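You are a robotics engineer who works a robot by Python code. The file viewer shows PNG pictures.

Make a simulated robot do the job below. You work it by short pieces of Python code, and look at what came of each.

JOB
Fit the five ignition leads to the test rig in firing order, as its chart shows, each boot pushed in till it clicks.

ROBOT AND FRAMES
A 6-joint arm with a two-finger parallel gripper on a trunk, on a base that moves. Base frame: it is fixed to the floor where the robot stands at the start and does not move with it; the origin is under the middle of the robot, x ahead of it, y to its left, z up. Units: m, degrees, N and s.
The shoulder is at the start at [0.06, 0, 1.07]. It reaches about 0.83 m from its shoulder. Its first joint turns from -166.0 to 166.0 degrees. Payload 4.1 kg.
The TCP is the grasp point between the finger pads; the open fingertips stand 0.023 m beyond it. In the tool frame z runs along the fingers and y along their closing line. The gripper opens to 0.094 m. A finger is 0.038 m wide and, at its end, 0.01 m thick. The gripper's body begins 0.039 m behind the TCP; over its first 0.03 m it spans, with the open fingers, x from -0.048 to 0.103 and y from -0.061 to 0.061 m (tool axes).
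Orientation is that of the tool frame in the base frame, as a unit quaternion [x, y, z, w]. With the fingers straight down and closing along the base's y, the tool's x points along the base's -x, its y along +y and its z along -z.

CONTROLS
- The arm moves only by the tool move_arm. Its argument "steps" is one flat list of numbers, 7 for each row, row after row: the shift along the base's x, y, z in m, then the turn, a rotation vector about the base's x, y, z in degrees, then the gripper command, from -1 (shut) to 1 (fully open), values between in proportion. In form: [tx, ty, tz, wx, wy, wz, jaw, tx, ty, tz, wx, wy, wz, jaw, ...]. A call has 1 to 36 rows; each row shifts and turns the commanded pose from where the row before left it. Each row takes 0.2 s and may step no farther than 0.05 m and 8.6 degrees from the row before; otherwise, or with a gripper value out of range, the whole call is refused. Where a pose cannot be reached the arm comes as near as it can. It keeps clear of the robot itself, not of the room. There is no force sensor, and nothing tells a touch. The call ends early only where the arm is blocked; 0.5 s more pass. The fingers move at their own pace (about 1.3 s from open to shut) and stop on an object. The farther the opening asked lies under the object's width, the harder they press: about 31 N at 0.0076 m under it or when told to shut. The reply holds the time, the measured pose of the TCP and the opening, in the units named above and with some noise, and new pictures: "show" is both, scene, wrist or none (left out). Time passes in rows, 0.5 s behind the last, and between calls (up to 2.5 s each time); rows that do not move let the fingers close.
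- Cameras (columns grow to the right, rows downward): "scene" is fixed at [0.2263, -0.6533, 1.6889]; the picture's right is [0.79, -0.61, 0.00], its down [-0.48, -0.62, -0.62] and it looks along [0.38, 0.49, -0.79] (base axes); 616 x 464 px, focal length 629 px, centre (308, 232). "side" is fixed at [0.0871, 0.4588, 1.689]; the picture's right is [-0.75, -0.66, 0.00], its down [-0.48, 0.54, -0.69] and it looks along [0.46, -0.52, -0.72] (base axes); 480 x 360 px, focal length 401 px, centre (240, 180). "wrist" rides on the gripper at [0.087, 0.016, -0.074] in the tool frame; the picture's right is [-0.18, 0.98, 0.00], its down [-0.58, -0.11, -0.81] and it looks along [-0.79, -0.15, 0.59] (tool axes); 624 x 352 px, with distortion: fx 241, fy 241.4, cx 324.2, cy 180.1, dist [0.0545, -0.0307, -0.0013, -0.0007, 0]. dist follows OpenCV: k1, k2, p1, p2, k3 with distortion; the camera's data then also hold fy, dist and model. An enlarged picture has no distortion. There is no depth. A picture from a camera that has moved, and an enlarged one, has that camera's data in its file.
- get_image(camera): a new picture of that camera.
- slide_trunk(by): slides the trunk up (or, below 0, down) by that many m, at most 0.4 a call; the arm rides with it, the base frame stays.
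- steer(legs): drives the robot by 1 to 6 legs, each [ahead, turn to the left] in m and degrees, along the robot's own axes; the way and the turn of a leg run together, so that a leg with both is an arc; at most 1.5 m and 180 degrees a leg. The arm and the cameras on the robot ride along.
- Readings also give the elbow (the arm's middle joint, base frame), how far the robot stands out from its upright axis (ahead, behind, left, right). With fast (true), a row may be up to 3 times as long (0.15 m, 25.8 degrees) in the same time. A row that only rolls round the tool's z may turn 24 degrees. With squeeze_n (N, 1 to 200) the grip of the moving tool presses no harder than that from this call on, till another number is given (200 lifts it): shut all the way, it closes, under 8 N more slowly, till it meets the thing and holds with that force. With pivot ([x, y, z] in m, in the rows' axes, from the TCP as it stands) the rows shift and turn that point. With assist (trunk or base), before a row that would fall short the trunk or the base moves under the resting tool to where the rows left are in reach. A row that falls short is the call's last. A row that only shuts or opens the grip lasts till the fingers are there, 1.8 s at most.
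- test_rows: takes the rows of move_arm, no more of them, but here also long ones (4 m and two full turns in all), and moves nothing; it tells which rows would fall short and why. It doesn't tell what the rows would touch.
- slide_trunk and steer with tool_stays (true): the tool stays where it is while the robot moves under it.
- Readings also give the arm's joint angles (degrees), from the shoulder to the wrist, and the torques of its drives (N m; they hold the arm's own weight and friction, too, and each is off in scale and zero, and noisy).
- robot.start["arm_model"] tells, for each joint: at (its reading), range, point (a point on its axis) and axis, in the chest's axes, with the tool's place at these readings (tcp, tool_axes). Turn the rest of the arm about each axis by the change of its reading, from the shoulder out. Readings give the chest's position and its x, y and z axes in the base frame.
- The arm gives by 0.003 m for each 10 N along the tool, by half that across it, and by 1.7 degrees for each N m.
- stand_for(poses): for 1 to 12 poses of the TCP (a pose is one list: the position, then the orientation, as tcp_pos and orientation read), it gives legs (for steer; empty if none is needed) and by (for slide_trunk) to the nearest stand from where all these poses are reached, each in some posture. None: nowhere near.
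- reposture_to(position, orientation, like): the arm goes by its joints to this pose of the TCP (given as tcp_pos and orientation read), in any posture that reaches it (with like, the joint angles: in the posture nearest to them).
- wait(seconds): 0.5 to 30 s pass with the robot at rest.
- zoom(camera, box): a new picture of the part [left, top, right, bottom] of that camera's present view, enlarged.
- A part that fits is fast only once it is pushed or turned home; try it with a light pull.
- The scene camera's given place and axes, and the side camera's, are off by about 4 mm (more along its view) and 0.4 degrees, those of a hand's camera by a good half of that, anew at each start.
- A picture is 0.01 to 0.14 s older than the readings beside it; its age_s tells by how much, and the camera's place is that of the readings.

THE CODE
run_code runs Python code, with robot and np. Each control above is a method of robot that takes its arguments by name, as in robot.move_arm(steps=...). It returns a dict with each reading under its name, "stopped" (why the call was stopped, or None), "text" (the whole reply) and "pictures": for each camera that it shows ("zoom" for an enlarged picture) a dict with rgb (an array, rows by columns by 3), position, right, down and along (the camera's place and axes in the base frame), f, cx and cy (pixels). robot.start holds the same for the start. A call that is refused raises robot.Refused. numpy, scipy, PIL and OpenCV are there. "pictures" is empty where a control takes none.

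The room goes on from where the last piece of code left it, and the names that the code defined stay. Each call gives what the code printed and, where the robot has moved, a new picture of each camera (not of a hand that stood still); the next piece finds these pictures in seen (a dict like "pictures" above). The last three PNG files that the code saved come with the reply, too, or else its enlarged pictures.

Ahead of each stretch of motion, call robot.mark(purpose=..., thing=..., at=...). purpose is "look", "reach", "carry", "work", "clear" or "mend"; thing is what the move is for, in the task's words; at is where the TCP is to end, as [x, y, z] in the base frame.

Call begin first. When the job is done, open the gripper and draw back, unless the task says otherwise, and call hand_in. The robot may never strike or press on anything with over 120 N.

Request:
begin()

```text
The code runs in /workdir/runs/start0.
time_s: 0.0
tcp_pos: [0.3177, -0.2102, 1.1726]
orientation: [0.0, 1.0, 0.0, 0.0]
grip_width: 0.0941
joint angles: [39.1, -7.5, 0.0, 109.4, 0.0, 78.1, -39.1]
joint torques: [-0.32, -5.09, -0.29, -7.63, 0.01, 0.06, -0.05]
elbow: [0.0548, 0.0021, 1.3846]
trunk travel left (down, up): [-0.5, 0.09]
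robot x, y, heading: [0.0007, -0.0029, -0.0]
stands out: [0.37, 0.255, 0.276, 0.271]
chest position: [-0.0006, 0.0013, 1.0702]
chest axes: [[1.0, 0.0, 0.0], [0.0, 1.0, 0.0], [0.0, 0.0, 1.0]]
at 0 s; pictures: scene, wrist, side
```

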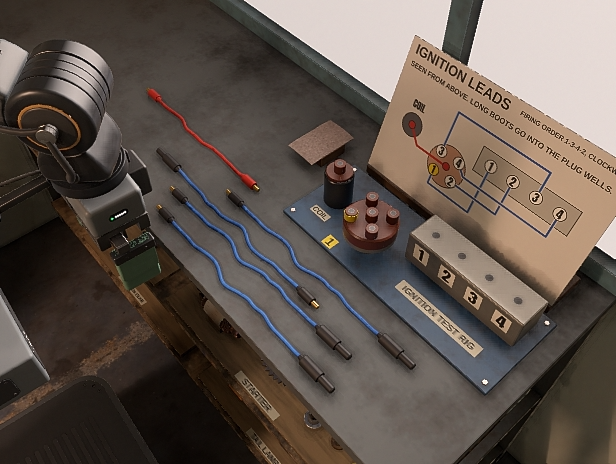

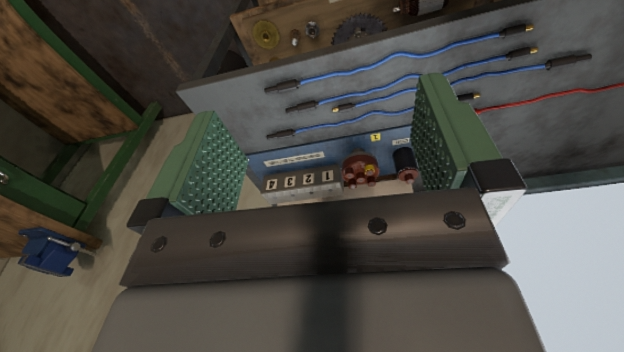

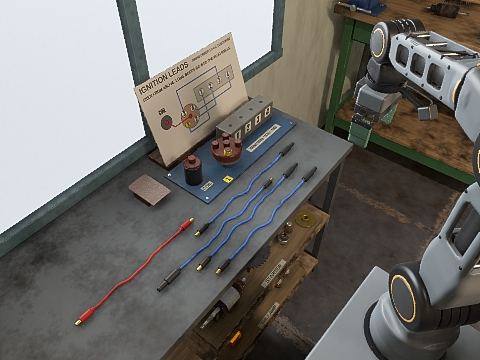

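```python
from PIL import Image
import json
print({k:v for k,v in robot.start.items() if k not in('pictures','text')})
for k,v in robot.start['pictures'].items(): print(k,{a:b for a,b in v.items() if a!='rgb'})
def zs(cam,box,name):
    r=robot.zoom(camera=cam,box=box); p=r['pictures']['zoom']; Image.fromarray(p['rgb']).save(name); print({a:b for a,b in p.items() if a!='rgb'},p['rgb'].shape); return p
z1=zs('scene',[370,30,616,300],'a.png')
z2=zs('scene',[300,140,420,260],'b.png')
z3=zs('scene',[390,200,570,360],'c.png')
```

```text
{'stopped': None, 'time_s': 0.0, 'tcp_pos': [0.3177, -0.2102, 1.1726], 'orientation': [0.0, 1.0, 0.0, 0.0], 'grip_width': 0.0941, 'joint angles': [39.1, -7.5, 0.0, 109.4, 0.0, 78.1, -39.1], 'joint torques': [-0.32, -5.09, -0.29, -7.63, 0.01, 0.06, -0.05], 'elbow': [0.0548, 0.0021, 1.3846], 'trunk travel left (down, up)': [-0.5, 0.09], 'robot x, y, heading': [0.0007, -0.0029, -0.0], 'stands out': [0.37, 0.255, 0.276, 0.271], 'chest position': [-0.0006, 0.0013, 1.0702], 'chest axes': [[1.0, 0.0, 0.0], [0.0, 1.0, 0.0], [0.0, 0.0, 1.0]], 'arm_model': {'at': [39.15, -7.47, 0.0, 109.36, -0.01, 78.12, -39.14], 'range': [[-164.0, 164.0], [-84.0, 118.0], [0.0, 0.0], [2.0, 147.0], [-164.0, 164.0], [-115.0, 115.0], [-172.0, 172.0]], 'point': [[0.06, 0.0, -0.1608], [0.06, 0.0, 0.0001], [0.0506, 0.0077, 0.0929], [0.0564, 0.0029, 0.3143], [0.144, -0.0684, 0.3275], [0.3178, -0.2099, 0.2803], [0.3178, -0.2099, 0.2103]], 'axis': [[0.0, 0.0, -1.0], [0.6313, 0.7755, 0.0], [0.0, 0.0, 0.0], [0.6313, 0.7755, 0.0], [0.7589, -0.6178, -0.2061], [0.6313, 0.7755, -0.0001], [-0.0002, 0.0, -1.0]], 'slides': [False, False, False, False, False, False, False], 'tcp': [0.3178, -0.2099, 0.1033], 'tool_axes': [[-1.0, 0.0001, 0.0002], [0.0001, 1.0, 0.0], [-0.0002, 0.0, -1.0]]}}
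scene {'position': array([ 0.2263, -0.6533,  1.6889]), 'right': array([ 0.7896, -0.6136,  0.    ]), 'down': array([-0.4827, -0.6212, -0.6173]), 'along': array([ 0.3788,  0.4874, -0.7867]), 'f': 629.2, 'cx': 308.0, 'cy': 232.0, 'age_s': 0.068}
wrist {'position': array([ 0.2314, -0.1936,  1.247 ]), 'right': array([ 0.1852,  0.9827, -0.0021]), 'down': array([ 0.5819, -0.108 ,  0.806 ]), 'along': array([ 0.7919, -0.1505, -0.5918]), 'f': 241.0, 'cx': 324.2, 'cy': 180.1, 'fy': 241.4, 'dist': array([ 0.0545, -0.0307, -0.0013, -0.0007,  0.    ]), 'model': 'radial', 'age_s': 0.038}
side {'position': array([0.0871, 0.4588, 1.689 ]), 'right': array([-0.7471, -0.6647,  0.    ]), 'down': array([-0.48  ,  0.5396, -0.6917]), 'along': array([ 0.4598, -0.5168, -0.7222]), 'f': 400.7, 'cx': 240.0, 'cy': 180.0, 'age_s': 0.063}
{'position': array([ 0.2263, -0.6533,  1.6889]), 'right': array([ 0.7896, -0.6136,  0.    ]), 'down': array([-0.4827, -0.6212, -0.6173]), 'along': array([ 0.3788,  0.4874, -0.7867]), 'f': 1081.2, 'cx': 86.7, 'cy': 347.1, 'age_s': 0.068} (464, 616, 3)
{'position': array([ 0.2263, -0.6533,  1.6889]), 'right': array([ 0.7896, -0.6136,  0.    ]), 'down': array([-0.4827, -0.6212, -0.6173]), 'along': array([ 0.3788,  0.4874, -0.7867]), 'f': 2432.8, 'cx': 106.9, 'cy': 355.7, 'age_s': 0.068} (464, 616, 3)
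{'position': array([ 0.2263, -0.6533,  1.6889]), 'right': array([ 0.7896, -0.6136,  0.    ]), 'down': array([-0.4827, -0.6212, -0.6173]), 'along': array([ 0.3788,  0.4874, -0.7867]), 'f': 1824.6, 'cx': -190.8, 'cy': 92.8, 'age_s': 0.068} (464, 616, 3)
at 0 s; pictures: a.png, b.png, c.png
```

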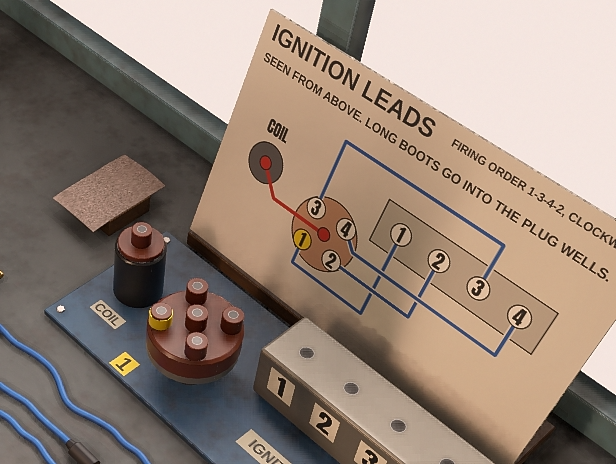

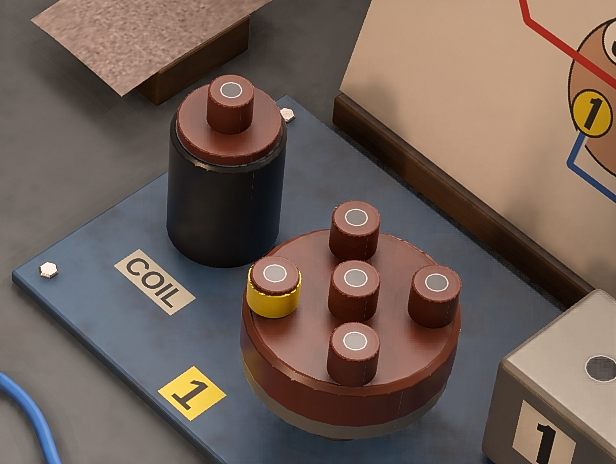

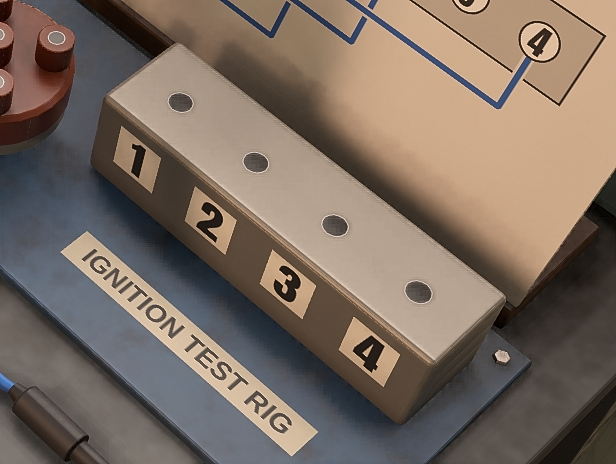

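```python
z4=zs('scene',[135,135,285,245],'a.png')
z5=zs('scene',[280,275,430,405],'b.png')
z6=zs('side',[120,20,310,200],'c.png')
```

```text
{'position': array([ 0.2263, -0.6533,  1.6889]), 'right': array([ 0.7896, -0.6136,  0.    ]), 'down': array([-0.4827, -0.6212, -0.6173]), 'along': array([ 0.3788,  0.4874, -0.7867]), 'f': 2583.8, 'cx': 710.5, 'cy': 404.5, 'age_s': 0.068} (464, 616, 3)
{'position': array([ 0.2263, -0.6533,  1.6889]), 'right': array([ 0.7896, -0.6136,  0.    ]), 'down': array([-0.4827, -0.6212, -0.6173]), 'along': array([ 0.3788,  0.4874, -0.7867]), 'f': 2245.6, 'cx': 140.2, 'cy': -153.5, 'age_s': 0.068} (464, 616, 3)
{'position': array([0.0871, 0.4588, 1.689 ]), 'right': array([-0.7471, -0.6647,  0.    ]), 'down': array([-0.48  ,  0.5396, -0.6917]), 'along': array([ 0.4598, -0.5168, -0.7222]), 'f': 801.3, 'cx': 290.0, 'cy': 320.0, 'age_s': 0.063} (360, 480, 3)
at 0 s; pictures: a.png, b.png, c.png
```

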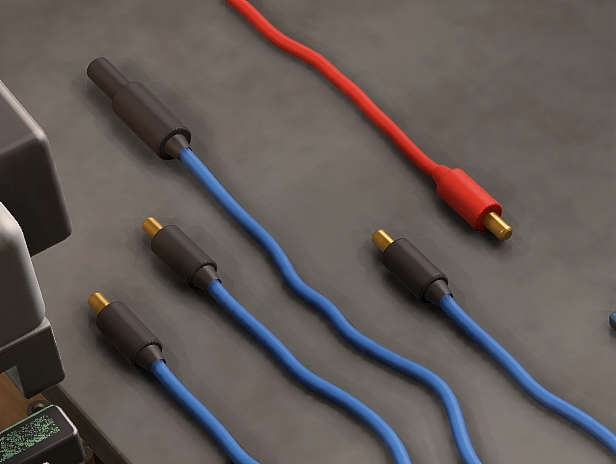

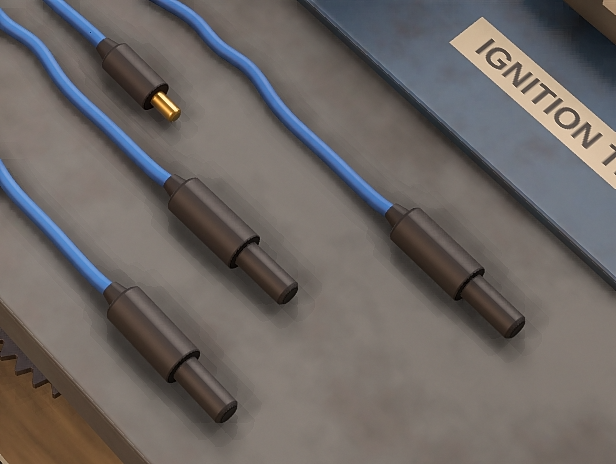

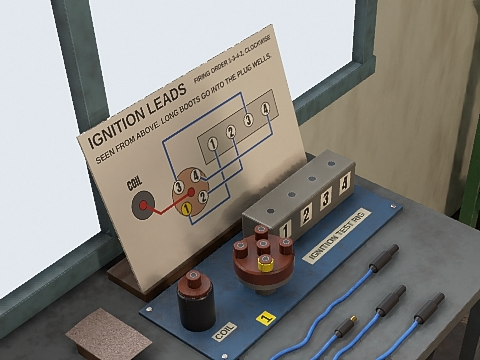

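```python
import cv2
from scipy.spatial.transform import Rotation as Rot
def zs(cam,box,name=None):
    r=robot.zoom(camera=cam,box=box); p=r['pictures']['zoom']
    if name: Image.fromarray(p['rgb']).save(name)
    return p
def ray(p,u,v):
    if 'dist' in p and p.get('dist') is not None and np.any(p['dist']):
        K=np.array([[p['f'],0,p['cx']],[0,p.get('fy',p['f']),p['cy']],[0,0,1]])
        x,y=cv2.undistortPoints(np.array([[[u,v]]],float),K,np.array(p['dist']))[0,0]
    else:
        x=(u-p['cx'])/p['f']; y=(v-p['cy'])/p.get('fy',p['f'])
    d=p['along']+x*p['right']+y*p['down']
    return np.array(p['position']),d/np.linalg.norm(d)
def tri(*obs):
    A=np.zeros((3,3));b=np.zeros(3);rs=[ray(*o) for o in obs]
    for o,d in rs:
        M=np.eye(3)-np.outer(d,d);A+=M;b+=M@o
    X=np.linalg.solve(A,b)
    return X,[float(np.linalg.norm(np.cross(X-o,d))) for o,d in rs]
def onz(p,u,v,z):
    o,d=ray(p,u,v); return o+d*(z-o[2])/d[2]
def proj(p,X):
    q=np.array(X)-p['position']; x=q@p['right']/(q@p['along']); y=q@p['down']/(q@p['along'])
    if 'dist' in p and p.get('dist') is not None and np.any(p['dist']):
        k1,k2,p1,p2,k3=p['dist']; r2=x*x+y*y; s=1+k1*r2+k2*r2*r2+k3*r2**3
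        x,y=x*s+2*p1*x*y+p2*(r2+2*x*x), y*s+p1*(r2+2*y*y)+2*p2*x*y
    return np.array([p['cx']+p['f']*x,p['cy']+p.get('fy',p['f'])*y])
np.set_printoptions(precision=4,suppress=True)
S1=zs('side',[180,125,260,185],'a.png')
S2=zs('side',[205,85,285,145],'b.png')
C1=zs('scene',[310,155,413,232],'c.png')
for p in (S1,S2,C1): print(p['f'],p['cx'],p['cy'])
```

```text
2404.0 360.0 330.0
2404.0 210.0 570.0
3762.8 -12.0 462.3
at 0 s; pictures: a.png, b.png, c.png
```

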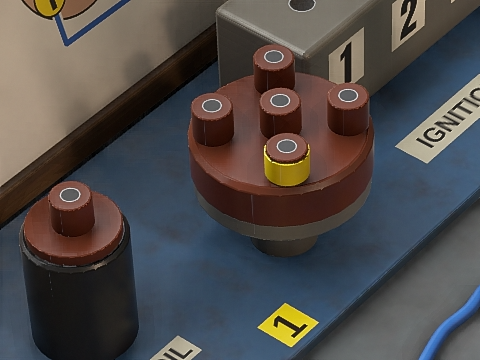

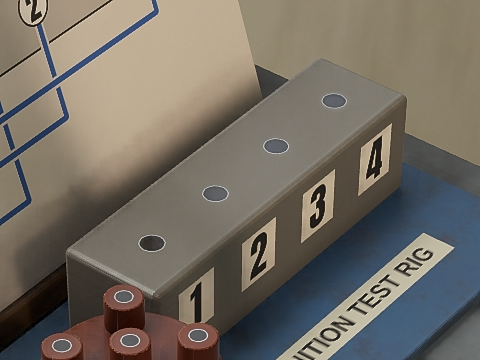

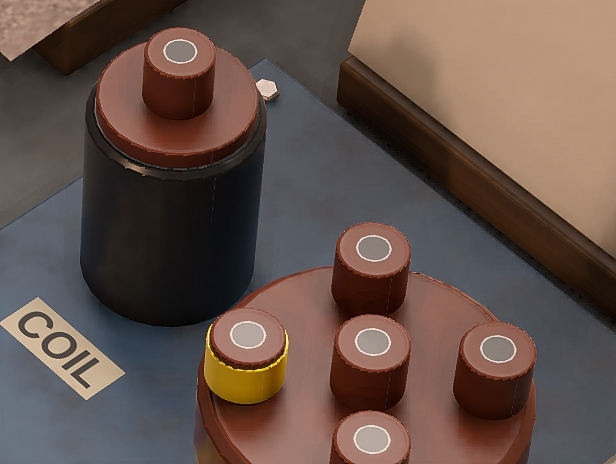

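```python
C2=zs('scene',[320,185,423,262])
C3=zs('scene',[415,210,518,287]); C4=zs('scene',[455,250,558,327])
def ring(p,u,v,R,sc=4,dbg=None):
    g=p['rgb'].astype(float); g=g[...,1]+g[...,2]
    from scipy.ndimage import map_coordinates as mc
    c=np.array([u,v],float)
    for it in range(3):
        pts=[]
        for a in np.linspace(0,2*np.pi,48,endpoint=False):
            rr=np.arange(R*0.5,R*1.4,0.1)
            val=mc(g,[c[1]+rr*np.sin(a)*0.8,c[0]+rr*np.cos(a)],order=1)
            r=rr[np.argmax(val)]; pts.append([c[0]+r*np.cos(a),c[1]+r*np.sin(a)*0.8])
        e=cv2.fitEllipse(np.array(pts,np.float32)); c=np.array(e[0])
    return c+0.5,e[1]
def conv(p,q,uv):
    return np.array([(uv[0]-p['cx'])/p['f']*q['f']+q['cx'],(uv[1]-p['cy'])/p['f']*q['f']+q['cy']])
feat={'coil':((C1,(180,51)),(S1,(70,195))),
't1':((C1,(247,335)),(S1,(287,146))),
't3':((C1,(373,248)),(S1,(211,106))),
't4':((C1,(498,349)),(S1,(273,57))),
't2':((C2,conv(C1,C2,(372,440))),(S1,(347,95))),
'tc':((C1,(372,342)),(S1,(280,100))),
'w1':((C3,conv(z3,C3,(181,102))),(S2,(152,243))),
'w2':((C3,conv(z3,C3,(256,162))),(S2,(215,194))),
'w3':((C4,conv(z3,C4,(334,225))),(S2,(275,146))),
'w4':((C4,conv(z3,C4,(417,292))),(S2,(334,101)))}
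H={};OBS={}
for k,(a,b) in feat.items():
    ca,ea=ring(a[0],*a[1],18 if k[0]!='w' else 27); cb,eb=ring(b[0],*b[1],10 if k[0]!='w' else 13)
    X,e=tri((a[0],*ca),(b[0],*cb)); H[k]=X; OBS[k]=((a[0],*ca),(b[0],*cb))
    d=(X-a[0]['position'])@a[0]['along']
    print(k,ca,np.round(ea,1),cb,np.round(eb,1),X,np.round(e,4),'diam',round(max(ea)*d/a[0]['f'],4))
```

```text
coil [180.3027  51.4721] [22.6 32. ] [ 70.1153 194.9485] [13.2 19.4] [ 0.747  -0.0781  0.9018] [0.0036 0.0036] diam 0.0093
t1 [247.9909 334.9232] [25.9 33.8] [286.805  146.2208] [12.7 19. ] [ 0.693  -0.1725  0.9017] [0.0039 0.0039] diam 0.0093
t3 [373.8238 248.3573] [24.9 33.4] [211.9719 105.6632] [12.2 18.8] [ 0.7413 -0.1698  0.9016] [0.0039 0.0039] diam 0.0093
t4 [498.3346 349.1257] [25.8 34.2] [273.8003  56.6197] [11.9 18.1] [ 0.7442 -0.218   0.9014] [0.0041 0.0041] diam 0.0093
t2 [312.2833 260.0887] [27.  34.6] [348.2249  95.4667] [12.2 18.5] [ 0.6958 -0.2207  0.9015] [0.004 0.004] diam 0.0093
tc [372.9617 342.0468] [25.9 33.8] [280.2643 100.5468] [12.2 18.6] [ 0.7185 -0.1953  0.9016] [0.004 0.004] diam 0.0092
w1 [126.1253 153.5681] [39.6 51.7] [151.9991 243.3449] [16.6 26.4] [ 0.784  -0.2821  0.8761] [0.0044 0.0044] diam 0.0142
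w2 [281.2023 277.2796] [41.2 53.5] [215.4522 193.7007] [15.8 25.6] [ 0.7872 -0.3373  0.876 ] [0.0046 0.0046] diam 0.0143
w3 [205.278  168.1006] [42.9 55.7] [276.1434 146.2062] [15.1 25. ] [ 0.7905 -0.3925  0.8759] [0.0048 0.0048] diam 0.0145
w4 [377.2687 305.3043] [44.3 57.9] [334.2118 100.9458] [14.7 24.4] [ 0.7937 -0.4477  0.8757] [0.0049 0.0049] diam 0.0147
at 0 s; pictures: 011_zoom.png, 012_zoom.png, 013_zoom.png
```

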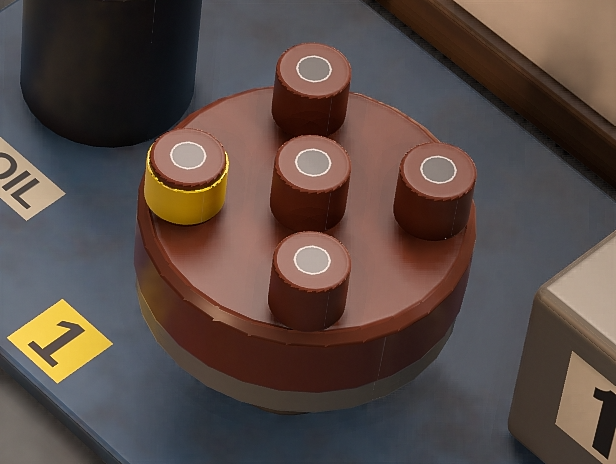

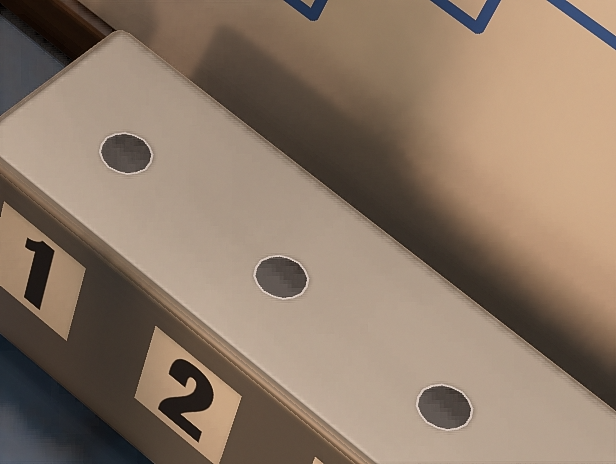

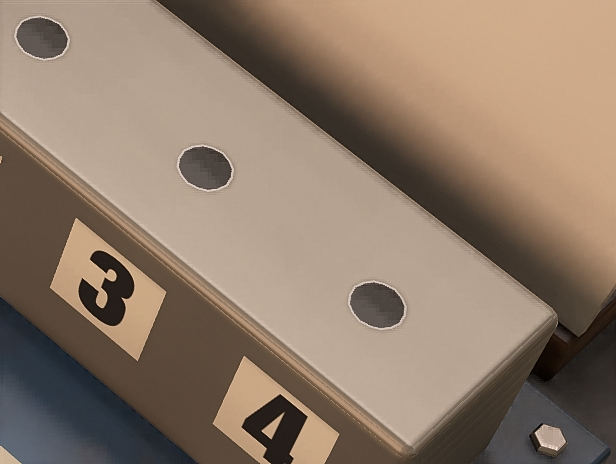

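```python
S3=zs('side',[150,205,246,297],'a.png')
S4=zs('side',[245,135,325,195],'b.png')
S5=zs('side',[60,280,140,340],'c.png')
for p in (S3,S4,S5): print(p['f'],p['cx'],p['cy'])
```

```text
1567.8 404.3 -97.8
2404.0 -30.0 270.0
2404.0 1080.0 -600.0
at 0 s; pictures: a.png, b.png, c.png
```

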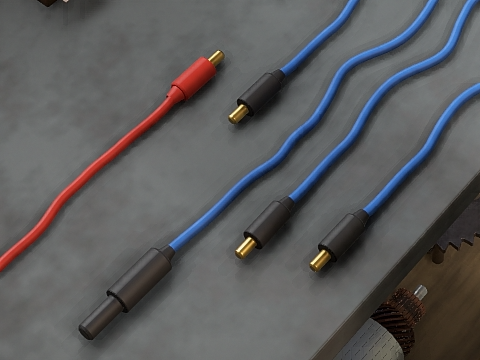

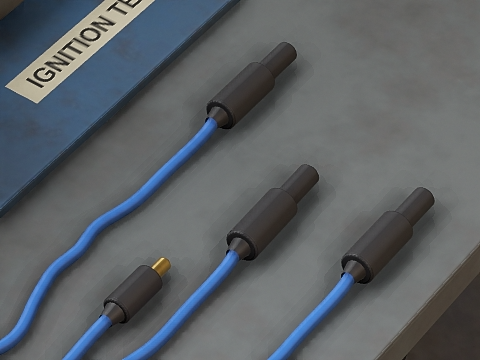

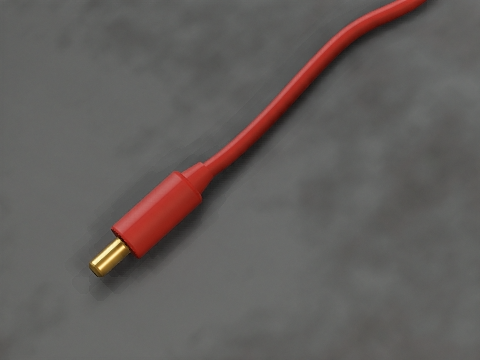

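```python
C5=zs('scene',[125,70,228,147],'a.png')
# tip centre (end face), cable junction
E={
'A_s':(((z4,(96,298)),(S3,(314,266))),((z4,(158,366)),(S3,(366,210)))),
'B_s':(((z4,(150,223)),(S3,(240,254))),((z4,(214,286)),(S3,(292,197)))),
'C_l':(((z4,(97,68)),(S3,(87,333))),((z4,(185,152)),(S3,(172,247)))),
'D_s':(((z4,(380,236)),(S3,(233,120))),((z4,(445,300)),(S3,(283,71)))),
'R_a':(((z4,(505,234)),(S3,(220,54))),((z4,(435,171)),(S3,(168,102)))),
'A_l':(((z5,(228,412)),(S4,(424,195))),((z5,(108,288)),(S4,(349,277)))),
'B_l':(((z5,(289,294)),(S4,(309,173))),((z5,(168,180)),(S4,(233,254)))),
'C_s':(((z5,(175,115)),(S4,(164,263))),((z5,(101,44)),(S4,(106,319)))),
'D_l':(((z5,(516,328)),(S4,(287,50))),((z5,(390,210)),(S4,(212,122)))),
}
B={}
for k,(t,c) in E.items():
    T,e=tri(*[(p,*uv) for p,uv in t]); Cc,e2=tri(*[(p,*uv) for p,uv in c]); B[k]=(T,Cc)
    d=T-Cc; print(k,T,Cc,round(e[0],4),round(e2[0],4),'len',np.linalg.norm(d).round(4),'yaw',np.degrees(np.arctan2(d[1],d[0])).round(1))
C6=zs('scene',[130,180,210,240],'b.png')
C7=zs('scene',[285,335,365,400],'c.png')
```

```text
A_s [0.4727 0.1076 0.8114] [0.475  0.0559 0.8126] 0.0033 0.0038 len 0.0518 yaw 92.5
B_s [0.5145 0.1326 0.8109] [0.5181 0.0808 0.8125] 0.003 0.0037 len 0.0519 yaw 94.0
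C_l [0.5444 0.234  0.8126] [0.5492 0.1589 0.8138] 0.0026 0.003 len 0.0752 yaw 93.6
D_s [0.5938 0.0624 0.8098] [0.5955 0.011  0.8121] 0.003 0.0038 len 0.0515 yaw 91.9
R_a [0.6406 0.0288 0.8099] [0.6375 0.0816 0.8093] 0.004 0.0039 len 0.0528 yaw -86.7
A_l [ 0.4998 -0.3662  0.8112] [ 0.4943 -0.291   0.8123] 0.0049 0.0047 len 0.0754 yaw -85.8
B_l [ 0.5548 -0.3402  0.8105] [ 0.5477 -0.265   0.8121] 0.0048 0.0048 len 0.0755 yaw -84.6
C_s [ 0.5719 -0.2392  0.809 ] [ 0.5682 -0.1886  0.8107] 0.0045 0.0047 len 0.0508 yaw -85.8
D_l [ 0.6215 -0.4116  0.8103] [ 0.6162 -0.3366  0.8113] 0.0052 0.005 len 0.0752 yaw -86.0
at 0 s; pictures: a.png, b.png, c.png
```

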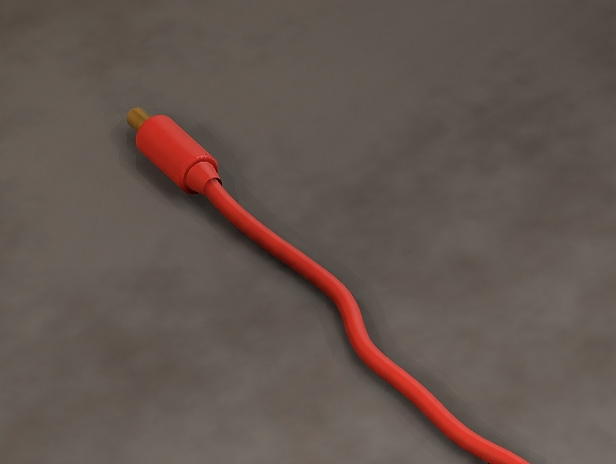

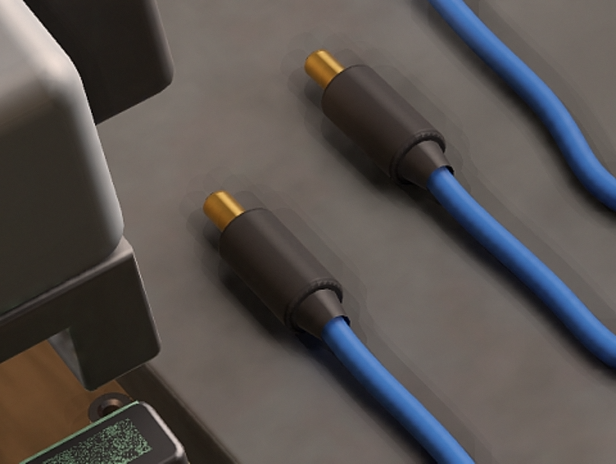

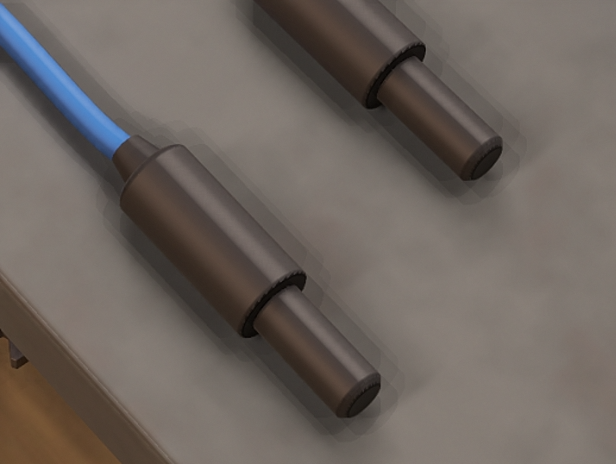

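```python
G1=zs('scene',[70,185,200,295],'a.png')
G2=zs('side',[330,70,420,155],'b.png')
G3=zs('wrist',[100,40,540,290],'c.png')
for p in (G1,G2,G3): print({a:b for a,b in p.items() if a!='rgb'},p['rgb'].shape)
rs=[robot.get_image(camera='wrist') for i in range(6)]
for r in rs: print(r['time_s'],r['tcp_pos'],r['orientation'],r['joint angles'],r['pictures']['wrist']['position'],r['robot x, y, heading'])
print(rs[0].keys())
```

```text
{'position': array([ 0.2263, -0.6533,  1.6889]), 'right': array([ 0.7896, -0.6136,  0.    ]), 'down': array([-0.4827, -0.6212, -0.6173]), 'along': array([ 0.3788,  0.4874, -0.7867]), 'f': 2653.9, 'cx': 1037.7, 'cy': 198.3, 'age_s': 0.068} (464, 616, 3)
{'position': array([0.0871, 0.4588, 1.689 ]), 'right': array([-0.7471, -0.6647,  0.    ]), 'down': array([-0.48  ,  0.5396, -0.6917]), 'along': array([ 0.4598, -0.5168, -0.7222]), 'f': 1696.9, 'cx': -331.8, 'cy': 465.9, 'age_s': 0.063} (360, 480, 3)
{'position': array([ 0.2314, -0.1936,  1.247 ]), 'right': array([ 0.1852,  0.9827, -0.0021]), 'down': array([ 0.5819, -0.108 ,  0.806 ]), 'along': array([ 0.7919, -0.1505, -0.5918]), 'f': 342.6, 'cx': 317.2, 'cy': 195.4, 'age_s': 0.038} (350, 624, 3)
Traceback (most recent call last):
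  File "code7", line 6, in <module>
    for r in rs: print(r['time_s'],r['tcp_pos'],r['orientation'],r['joint angles'],r['pictures']['wrist']['position'],r['robot x, y, heading'])
                       ~^^^^^^^^^^
KeyError: 'time_s'
at 0 s; pictures: a.png, b.png, c.png
```

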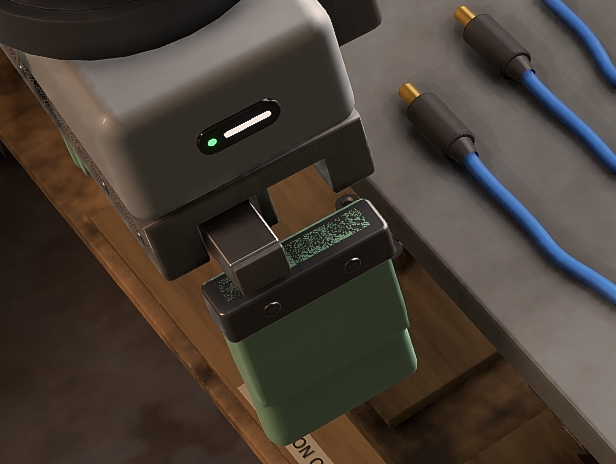

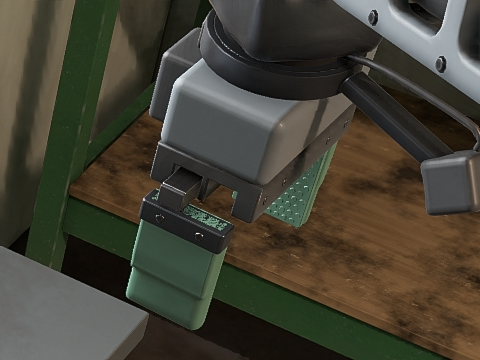

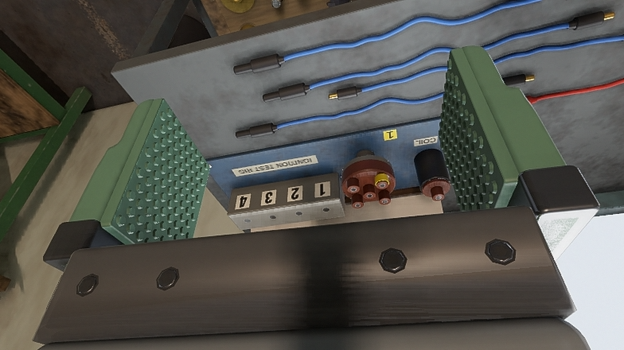

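```python
print(rs[0].keys(), rs[0]['text'])
for r in rs: print(r['pictures']['wrist']['position'],r['pictures']['wrist']['along'])
W1=zs('wrist',[325,138,429,197],'a.png')
W2=zs('wrist',[250,150,354,209],'b.png')
W3=zs('wrist',[255,75,375,143],'c.png')
for p in (W1,W2,W3): print({a:b for a,b in p.items() if a!='rgb'},p['rgb'].shape)
```

```text
dict_keys(['stopped', 'text', 'taken', 'pictures']) taken
[ 0.2314 -0.1936  1.247 ] [ 0.7919 -0.1505 -0.5918]
[ 0.2314 -0.1936  1.247 ] [ 0.7919 -0.1505 -0.5918]
[ 0.2314 -0.1936  1.247 ] [ 0.7919 -0.1505 -0.5918]
[ 0.2314 -0.1936  1.247 ] [ 0.7919 -0.1505 -0.5918]
[ 0.2314 -0.1936  1.247 ] [ 0.7919 -0.1505 -0.5918]
[ 0.2314 -0.1936  1.247 ] [ 0.7919 -0.1505 -0.5918]
{'position': array([ 0.2314, -0.1936,  1.247 ]), 'right': array([ 0.1852,  0.9827, -0.0021]), 'down': array([ 0.5819, -0.108 ,  0.806 ]), 'along': array([ 0.7919, -0.1505, -0.5918]), 'f': 1434.2, 'cx': 0.5, 'cy': 249.7, 'age_s': 0.038} (350, 624, 3)
{'position': array([ 0.2314, -0.1936,  1.247 ]), 'right': array([ 0.1852,  0.9827, -0.0021]), 'down': array([ 0.5819, -0.108 ,  0.806 ]), 'along': array([ 0.7919, -0.1505, -0.5918]), 'f': 1434.2, 'cx': 442.7, 'cy': 178.6, 'age_s': 0.038} (350, 624, 3)
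{'position': array([ 0.2314, -0.1936,  1.247 ]), 'right': array([ 0.1852,  0.9827, -0.0021]), 'down': array([ 0.5819, -0.108 ,  0.806 ]), 'along': array([ 0.7919, -0.1505, -0.5918]), 'f': 1260.2, 'cx': 359.2, 'cy': 542.6, 'age_s': 0.038} (350, 624, 3)
at 0 s; pictures: a.png, b.png, c.png
```

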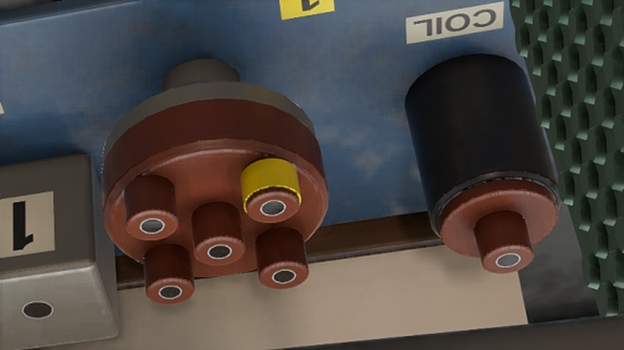

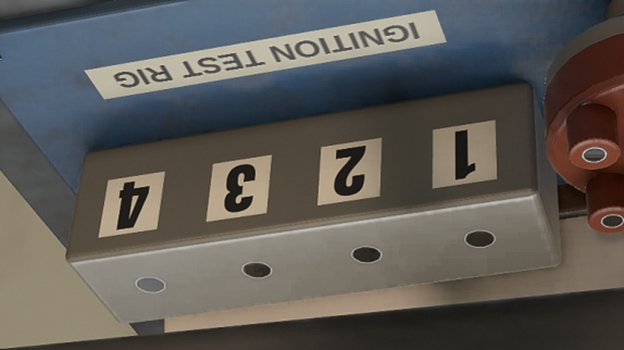

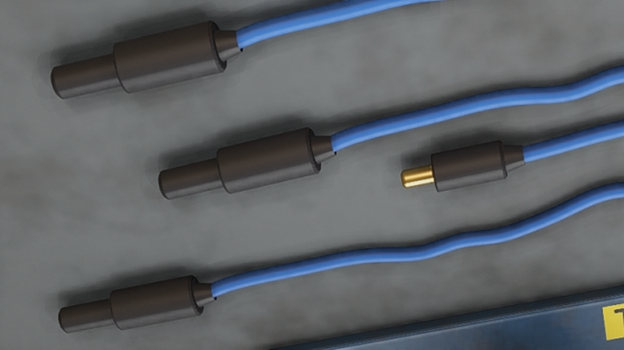

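```python
from scipy.ndimage import map_coordinates as mc
from scipy.optimize import least_squares
def ring2(p,u,v,a,b,ang=0,lo=0.6,hi=1.35):
    g=p['rgb'].astype(float); g=g[...,1]+g[...,2]
    c=np.array([u,v],float)-0.5; th=np.radians(ang)
    for it in range(4):
        pts=[]
        Rm=np.array([[np.cos(th),-np.sin(th)],[np.sin(th),np.cos(th)]])
        for t in np.linspace(0,2*np.pi,60,endpoint=False):
            rr=np.arange(lo,hi,0.01) if it<2 else np.arange(0.8,1.2,0.005)
            d=Rm@np.array([a*np.cos(t),b*np.sin(t)])
            val=mc(g,[c[1]+rr*d[1],c[0]+rr*d[0]],order=3,prefilter=False)
            pts.append(c+rr[np.argmax(val)]*d)
        e=cv2.fitEllipse(np.array(pts,np.float32)); c=np.array(e[0]); a,b=e[1][0]/2,e[1][1]/2; th=np.radians(e[2])
    return c+0.5,(round(2*a,1),round(2*b,1))
wf={'coil':(W1,508,260,12,8),'t1':(W1,272,208,12,8),'t3':(W1,284,276,12,7),'t4':(W1,169,292,11,7),'t2':(W1,152,226,12,7),'tc':(W1,218,252,12,7),
'w1':(W2,480,239,15,8),'w2':(W2,367,255,15,8),'w3':(W2,257,270,15,8),'w4':(W2,150,285,15,8)}
WO={}
for k,(p,u,v,a,b) in wf.items():
    c,e=ring2(p,u,v,a,b); WO[k]=(p,*c); print(k,c,e,proj(p,H[k])-c)
G4=zs('scene',[95,215,175,275],'a.png')
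G5=zs('side',[345,95,405,140],'b.png')
G6=zs('wrist',[350,170,530,270],'c.png')
```

```text
coil [508.1641 260.3422] (12.4, 23.4) [-2.2643 11.6682]
t1 [273.108  208.1213] (14.6, 23.6) [-2.0016 11.2722]
t3 [284.0283 276.4728] (12.8, 22.2) [-2.4102 10.5465]
t4 [170.3196 292.2555] (12.4, 21.7) [-2.4362  9.854 ]
t2 [152.1706 226.1024] (14.3, 22.9) [-2.1629 10.4796]
tc [219.703 251.818] (13.4, 22.6) [-2.322  10.5804]
w1 [479.9171 238.9301] (17.7, 30.4) [-2.7587  8.5262]
w2 [366.658  254.6906] (17.2, 29.9) [-2.8908  7.9029]
w3 [257.0143 270.1097] (16.6, 29.6) [-3.1062  7.2393]
w4 [150.6232 284.7788] (15.6, 29.3) [-3.1636  6.6842]
at 0 s; pictures: a.png, b.png, c.png
```

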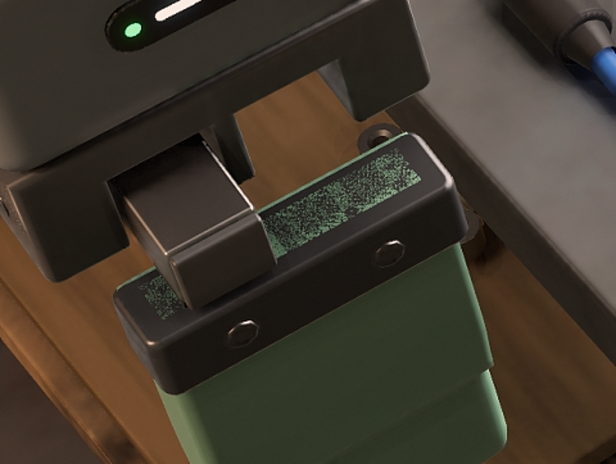

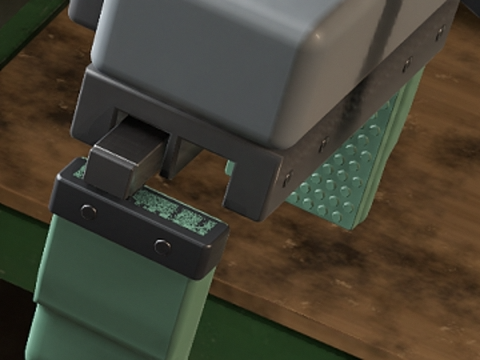

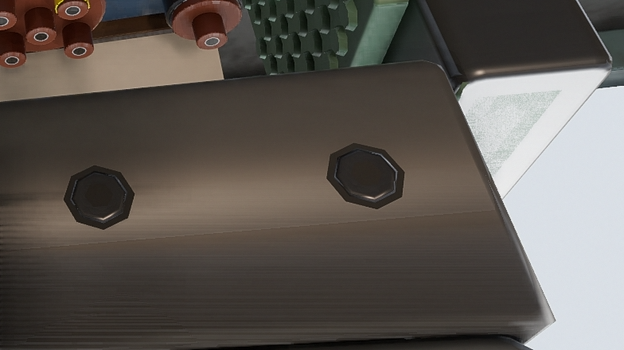

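```python
G7=zs('wrist',[130,195,250,265],'a.png')
src=r'''
def pose(r): return np.array(r['tcp_pos']),Rot.from_quat(r['orientation']).as_matrix()
P0,R0=pose(robot.start)
w0=robot.start['pictures']['wrist']
def camR(p):
    M=np.array([p['right'],p['down'],p['along']]).T
    U,_,Vt=np.linalg.svd(M); return U@Vt
CAM_T=R0.T@(w0['position']-P0); CAM_R=R0.T@camR(w0)
def camname(p):
    if np.linalg.norm(p['position']-robot.start['pictures']['scene']['position'])<0.002: return 'scene'
    if np.linalg.norm(p['position']-robot.start['pictures']['side']['position'])<0.002: return 'side'
    return 'wrist'
CAL={k:np.zeros(6) for k in('scene','side','wrist')}
def cor(p,cal=None,extra=None):
    cal=cal or CAL; d=cal[camname(p)]
    R=camR(p); q=dict(p); pos=p['position']+R@d[:3]; R=R@Rot.from_rotvec(d[3:]).as_matrix()
    if extra is not None:
        pos=pos+extra[:3]; R=Rot.from_rotvec(extra[3:]).as_matrix()@R
    q['position']=pos; q['right'],q['down'],q['along']=R.T
    return q
'''
exec(src)
STAT=[]  # (name,p,u,v,sigma px, shot id)
for k in H:
    for o in OBS[k]: STAT.append((k,o[0],o[1],o[2],0.5,None))
    STAT.append((k,WO[k][0],WO[k][1],WO[k][2],0.5,0))
def toolpt(name,tp,w):
    kind,sx,sy=name
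    if kind=='f': return np.array([sx*tp[0],sy*(w/2+tp[1]),tp[2]])
    if kind=='r1': return np.array([tp[3],sy*tp[4],tp[6]])
    if kind=='r2': return np.array([tp[3],sy*tp[5],tp[6]])
TOOL=[(('f',1,-1),G4,243,333,1.5),(('f',-1,-1),G4,388.5,253.5,1.5),(('f',-1,1),G5,88.5,212.5,1.2),(('f',1,1),G5,162,246.5,1.2),
(('r1',0,1),G5,288,179,1.5),(('r2',0,1),G5,323,144,1.5),(('r2',0,-1),G5,407,64,1.5),(('r1',0,-1),G5,440,33,1.5),
(('r1',0,1),G6,366,176,2),(('r2',0,1),G6,99.5,197.5,2),(('r2',0,-1),G3,168,278.5,1.2),(('r1',0,-1),G3,87,285,1.2)]
TOOL=[t+(P0,R0,0.0941,0) for t in TOOL]
TP=np.array([0.009,0.016,-0.028,0.022,0.045,0.025,-0.045])
def BA(verbose=True):
    global CAL,H,TP,SH
    names=sorted(set(s[0] for s in STAT)); shots=sorted(set([s[5] for s in STAT if s[5] is not None]+[t[8] for t in TOOL]))
    def unpack(x):
        cal={k:x[6*i:6*i+6] for i,k in enumerate(('scene','side','wrist'))}
        tp=x[18:25]; o=25
        pts={k:x[o+3*i:o+3*i+3] for i,k in enumerate(names)}; o+=3*len(names)
        sh={k:x[o+6*i:o+6*i+6] for i,k in enumerate(shots)}
        return cal,tp,pts,sh
    def f(x):
        cal,tp,pts,sh=unpack(x); r=[]; cache={}
        def cc(p,s):
            if id(p) not in cache: cache[id(p)]=cor(p,cal,sh[s] if (s is not None and camname(p)=='wrist') else None)
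            return cache[id(p)]
        for k,p,u,v,sg,s in STAT: r+=list((proj(cc(p,s),pts[k])-[u,v])/sg)
        for nm,p,u,v,sg,P,R,w,s in TOOL:
            X=P+R@toolpt(nm,tp,w)
            if camname(p)=='wrist': q=cor(p,cal)
            else: q=cc(p,None); X=X+sh[s][:3]
            r+=list((proj(q,X)-[u,v])/sg)
        for k,sc in(('scene',1),('side',1),('wrist',0.55)):
            r+=list(cal[k]/(sc*np.array([.003,.003,.005]+[np.radians(.3)]*3)))
        for s in shots: r+=list(sh[s]/np.array([.0003]*3+[np.radians(.06)]*3))
        zt=[pts[k][2] for k in('t1','t2','t3','t4','tc')]; r+=list((zt-np.mean(zt))/0.00005)
        zt=[pts[k][2] for k in('w1','w2','w3','w4')]; r+=list((zt-np.mean(zt))/0.00005)
        return np.array(r)
    x0=np.concatenate([CAL['scene'],CAL['side'],CAL['wrist'],TP]+[H[k] for k in names]+[np.zeros(6)]*len(shots))
    s=least_squares(f,x0,x_scale=1e-3,loss='soft_l1',f_scale=2)
    CAL,TP,pts,SH=unpack(s.x); H.update(pts)
    cov=np.linalg.inv(s.jac.T@s.jac); sd=np.sqrt(np.diag(cov))
    if verbose:
        print('rms',np.sqrt(np.mean(s.fun**2)),'max',np.abs(s.fun).max(),np.abs(s.fun).argmax())
        for k in CAL: print(k,CAL[k][:3]*1e3,np.degrees(CAL[k][3:]))
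        print('TP',TP)
        for i,k in enumerate(names): print(k,pts[k],np.round(sd[25+3*i:28+3*i]*1e3,2))
    return s
s=BA(); print(CAM_T); print(np.round(s.fun[60:84],1))
```

```text
rms 0.29675833294246423 max 1.580204758902096 96
scene [ 0.1319 -2.8962  5.3732] [-0.0055  0.037  -0.3359]
side [-1.2564  3.11   -1.897 ] [-0.2011  0.0686 -0.0358]
wrist [2.6073 0.8153 1.3748] [-0.0182  0.001   0.1196]
TP [ 0.01    0.0131 -0.0304  0.0273  0.0395  0.0216 -0.0478]
coil [ 0.7473 -0.0744  0.8979] [2.73 1.4  2.95]
t1 [ 0.6935 -0.169   0.8979] [2.47 1.17 2.91]
t2 [ 0.6963 -0.2173  0.8979] [2.49 1.17 2.91]
t3 [ 0.7417 -0.1662  0.8979] [2.72 1.25 2.91]
t4 [ 0.7446 -0.2144  0.8979] [2.74 1.25 2.91]
tc [ 0.719  -0.1917  0.8979] [2.6  1.2  2.91]
w1 [ 0.7845 -0.2784  0.8727] [3.01 1.41 3.11]
w2 [ 0.7878 -0.3336  0.8727] [3.04 1.53 3.11]
w3 [ 0.791  -0.3887  0.8727] [3.09 1.7  3.11]
w4 [ 0.7943 -0.4439  0.8727] [3.13 1.91 3.11]
[ 0.0863  0.0166 -0.0744]
[ 0.1 -0.  -0.1 -0.1 -0.  -0.2 -0.1  0.3 -0.4 -0.4  0.2  0.2  0.1  0.3
  0.2 -0.1  0.1 -0.  -0.1 -0.1 -0.2  0.1  0.3  0.1]
at 0 s; pictures: a.png
```

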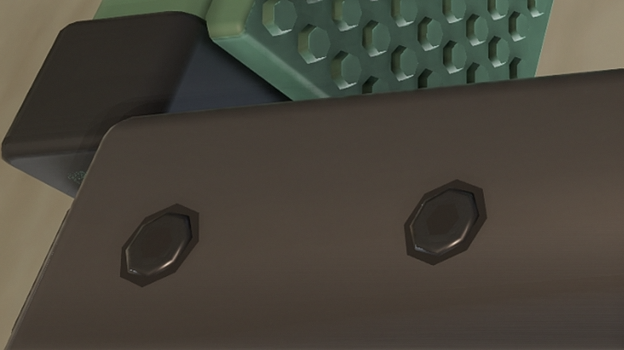

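```python
F1=zs('wrist',[395,60,535,200],'a.png'); F2=zs('wrist',[120,100,270,230],'b.png')
def toolplane(p,u,v,y,P=P0,R=R0):
    o,d=ray(cor(p),u,v); o=R.T@(o-P); d=R.T@d; return o+d*(y-o[1])/d[1]
for uv in [(451,52),(439,125),(445,210),(520,180),(508,205)]: print('R',toolplane(G3,*uv,0.047))
for uv in [(163,100),(211,163),(193,236),(101,222)]: print('L',toolplane(G3,*uv,-0.047))
sc=robot.start['pictures']['scene']; sd_=robot.start['pictures']['side']
T=lambda *o: tri(*[(cor(p),u,v) for p,u,v in o])
print('chart TL',T((z1,272,10),(z6,78,136)))
print('chart BL',T((z1,188,235),(z6,143,291)))
print('plate FL',T((z1,44,314),(z6,224,368)))
print('bench edge',onz(cor(sc),150,230,.8),onz(cor(sc),365,463,.8),onz(cor(sd_),353,146,.8),onz(cor(sd_),160,357,.8))
for z in (0.7,0.8,0.9): print('platform',z,onz(cor(sd_),376,266,z),onz(cor(sd_),305,358,z),onz(cor(sc),49,377,z))
print(T((sc,49,377),(sd_,376,266)))
B2={}
for k,(t,c) in E.items():
    Tt,e=T(*[(p,*uv) for p,uv in t]); Cc,e2=T(*[(p,*uv) for p,uv in c]); B2[k]=(Tt,Cc); print(k,Tt,Cc,np.round(e[0],4),np.round(e2[0],4))
print(T((C5,136,115),(S5,97,269)),T((C5,212,186),(S5,208,170)))
Z=zs('side',[280,180,480,360],'c.png')
```

```text
R [0.0216 0.047  0.0194]
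R [-0.0097  0.047   0.022 ]
R [-0.0338  0.047  -0.    ]
R [ 0.0277  0.047  -0.0337]
R [ 0.019   0.047  -0.0335]
L [ 0.0202 -0.047   0.0214]
L [-0.0164 -0.047   0.0247]
L [-0.0163 -0.047  -0.0114]
L [ 0.0234 -0.047  -0.0295]
chart TL (array([ 0.9238, -0.0461,  1.067 ]), [0.0006709154044118261, 0.0006709154044119326])
chart BL (array([ 0.8411, -0.0511,  0.8169]), [0.004698883483718807, 0.00469888348371856])
plate FL (array([ 0.6517, -0.035 ,  0.7987]), [0.0024537264803550307, 0.0024537264803549926])
bench edge [0.435  0.0755 0.8   ] [ 0.4709 -0.4719  0.8   ] [ 0.469  -0.5369  0.8   ] [0.4252 0.338  0.8   ]
platform 0.7 [ 0.1991 -0.246   0.7   ] [0.2025 0.0949 0.7   ] [ 0.1694 -0.0192  0.7   ]
platform 0.8 [ 0.1876 -0.1743  0.8   ] [0.1907 0.1321 0.8   ] [ 0.1755 -0.083   0.8   ]
platform 0.9 [ 0.1761 -0.1027  0.9   ] [0.1788 0.1692 0.9   ] [ 0.1817 -0.1469  0.9   ]
(array([ 0.1798, -0.1261,  0.8674]), [9.561249033253322e-05, 9.56124903325098e-05])
A_s [0.4732 0.1112 0.8056] [0.4754 0.0593 0.807 ] 0.0 0.0004
B_s [0.515  0.1363 0.8052] [0.5186 0.0844 0.8069] 0.0002 0.0004
C_l [0.5449 0.238  0.8067] [0.5496 0.1628 0.8081] 0.0002 0.0001
D_s [0.5943 0.066  0.8045] [0.5961 0.0145 0.8071] 0.0004 0.0003
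R_a [0.6412 0.0325 0.8049] [0.6381 0.0853 0.8042] 0.0005 0.0005
A_l [ 0.5008 -0.3633  0.8064] [ 0.4952 -0.288   0.8075] 0.0002 0.0002
B_l [ 0.5558 -0.3372  0.8059] [ 0.5485 -0.2619  0.8074] 0.0001 0.0004
C_s [ 0.5727 -0.236   0.8044] [ 0.569  -0.1854  0.8059] 0.0001 0.0006
D_l [ 0.6226 -0.4084  0.806 ] [ 0.6172 -0.3334  0.807 ] 0.0003 0.0003
(array([0.6191, 0.4184, 0.8054]), [0.00014442891429393103, 0.000144428914294062]) (array([0.6217, 0.3676, 0.8052]), [0.00019251809832573994, 0.00019251809832569923])
at 0 s; pictures: a.png, b.png, c.png
```

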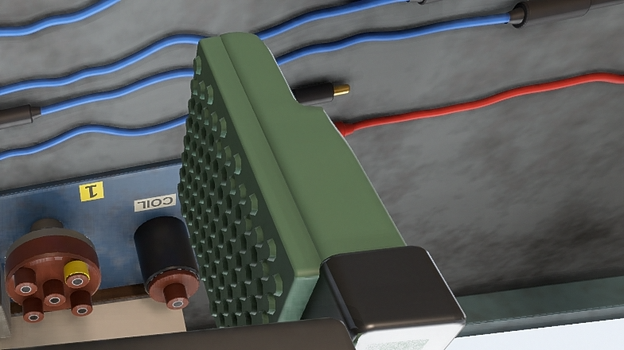

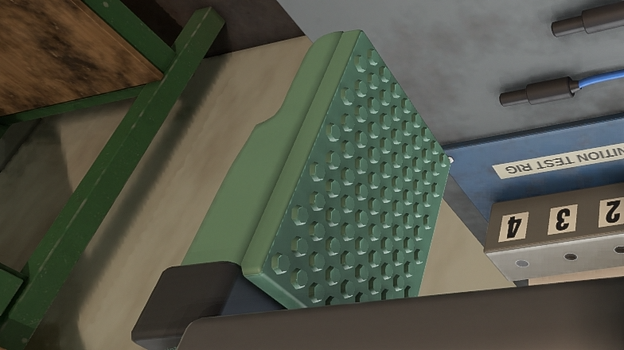

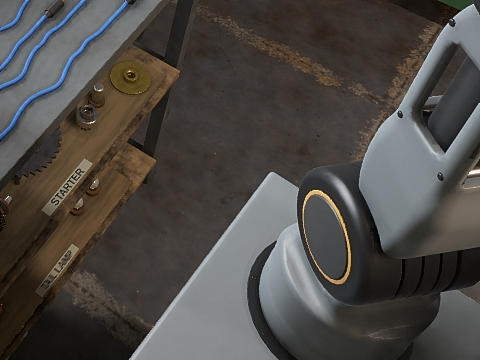

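```python
AM=robot.start['arm_model']
def fk(q,chest,head=0):
    Rm=np.eye(3); t=np.zeros(3); pts=[]
    for i in range(7):
        p=np.array(AM['point'][i]); pts.append(Rm@p+t)
        a=np.array(AM['axis'][i])
        if i==2: continue
        Ri=Rot.from_rotvec(a/np.linalg.norm(a)*np.radians(q[i]-AM['at'][i])).as_matrix()
        t=t+Rm@(p-Ri@p); Rm=Rm@Ri
    Hh=Rot.from_euler('z',head,degrees=True).as_matrix()
    return Hh@(Rm@np.array(AM['tcp'])+t)+chest, Hh@Rm@np.array(AM['tool_axes']).T, [Hh@p+chest for p in pts]
rng=np.array(AM['range']); idx=[0,1,3,4,5,6]
def ik(P,R,chest,q0,head=0):
    def full(x): q=np.zeros(7); q[idx]=x; return q
    def f(x):
        p,r,_=fk(full(x),chest,head); return np.r_[(p-P)*1000,Rot.from_matrix(r@R.T).as_rotvec()*200]
    x0=np.clip(np.array(q0)[idx],rng[idx,0]+.1,rng[idx,1]-.1)
    s=least_squares(f,x0,bounds=(rng[idx,0],rng[idx,1])); return full(s.x),np.linalg.norm(s.fun)
ALPHA=50.
KT=np.array([-0.019,0,0.023])
def toolR(d,n,al=ALPHA):
    # d: boot axis toward its tip, n: direction from the boot axis to the finger corner
    a=np.radians(al); z=np.cos(a)*n+np.sin(a)*d; x=np.cos(a)*d-np.sin(a)*n
    return np.array([x,np.cross(z,x),z]).T
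DOWN=np.array([0,0,-1.])
def az(a): return np.array([np.cos(np.radians(a)),np.sin(np.radians(a)),0])
def grasp_pose(tip,yaw,dist,zc):
    d=az(yaw); R=toolR(d,DOWN); K=np.array(tip)-d*dist; K[2]=zc; return K-R@KT,R
def ins_pose(h,b,up,hh=0.007):
    n=-az(b); R=toolR(DOWN,n); K=h+np.array([0,0,up])+n*hh; return K-R@KT,R
poses={}
for k,(t,c) in B2.items():
    d=t-c; poses[k]=grasp_pose(t,np.degrees(np.arctan2(d[1],d[0])),0.036 if k[-1]!='l' else 0.057,0.799)
for k,b in dict(t4=138,t3=138,tc=138,t2=228,t1=138,coil=215,w1=200,w2=195,w3=190,w4=180).items(): poses[k]=ins_pose(H[k],b,0.03)
for ch in ([0.15,0,0.97],[0.15,-0.1,0.92]):
    print(ch)
    for k,(P,R) in poses.items():
        q,e=ik(P,R,np.array(ch),[20,30,0,70,0,60,0]); print(k,np.round(q[idx]),round(e,1))
print(robot.stand_for(poses=[list(poses[k][0])+list(Rot.from_matrix(poses[k][1]).as_quat()) for k in('D_s','A_s','R_a','D_l','t4','t2','coil','w1','w4','w3')])['text'])
Zb=zs('scene',[0,330,260,464],'a.png'); Zs=zs('scene',[100,250,360,464],'b.png')
```

```text
[0.15, 0, 0.97]
A_s [ 14.  20. 142.  61.  57.  21.] 0.0
B_s [  7.  24. 134.  63.  57.  26.] 0.0
C_l [ -7.  27. 128.  73.  53.  32.] 0.0
D_s [ 16.  33. 116.  54.  65.  33.] 0.0
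R_a [-26.  41. 101. -48.  72. -37.] 0.0
A_l [  31.   24.  134. -105.   40.  -29.] 0.0
B_l [ 23.  28. 127. -94.  42. -34.] 0.0
C_s [ 10.  28. 127. -81.  49. -34.] 0.0
D_l [ 28.  38. 105. -85.  41. -50.] 0.0
t4 [ 16.  24. 103. -46.  23.  65.] 0.0
t3 [ 10.  22. 106. -52.  26.  74.] 0.0
tc [ 14.  19. 110. -52.  23.  72.] 0.0
t2 [  39.   33.   88.   45.   65. -109.] 0.0
t1 [ 12.  14. 117. -57.  23.  79.] 0.0
coil [ 20.  24. 103.  53.  41. -92.] 0.0
w1 [ 36.  43.  76.  47.  47. -85.] 0.0
w2 [ 40.  48.  66.  44.  49. -79.] 0.0
w3 [ 43.  55.  53.  40.  52. -73.] 0.0
w4 [ 45.  63.  40.  35.  52. -60.] 0.0
[0.15, -0.1, 0.92]
A_s [ -7.   9. 143.  72.  53.  36.] 0.0
B_s [-11.  15. 133.  71.  53.  40.] 0.0
C_l [-22.  22. 123.  76.  48.  47.] 0.0
D_s [  2.  24. 119.  61.  61.  43.] 0.0
R_a [-36.  42.  86. -40.  85. -41.] 0.0
A_l [ 13.  10. 141. -82.  47. -38.] 0.0
B_l [  7.  16. 132. -75.  51. -42.] 0.0
C_s [ -7.  19. 128. -64.  59. -40.] 0.0
D_l [ 16.  27. 114. -74.  49. -52.] 0.0
t4 [  3.  17. 104. -45.  35.  71.] 0.0
t3 [ -3.  16. 104. -47.  39.  77.] 0.0
tc [  0.  13. 110. -47.  36.  76.] 0.0
t2 [  29.   20.   99.   46.   60. -101.] 0.0
t1 [ -3.   8. 115. -49.  37.  81.] 0.0
coil [  7.  16. 105.  46.  37. -74.] 0.0
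w1 [ 27.  30.  89.  45.  41. -76.] 0.0
w2 [ 31.  34.  83.  43.  42. -73.] 0.0
w3 [ 35.  38.  75.  41.  44. -69.] 0.0
w4 [ 38.  42.  68.  36.  42. -59.] 0.0
legs: [[0.0, -45.0], [0.2121, 0.0], [0.0, 45.0]]
by: 0.0
at 0 s; pictures: scene, wrist, side, a.png, b.png
```

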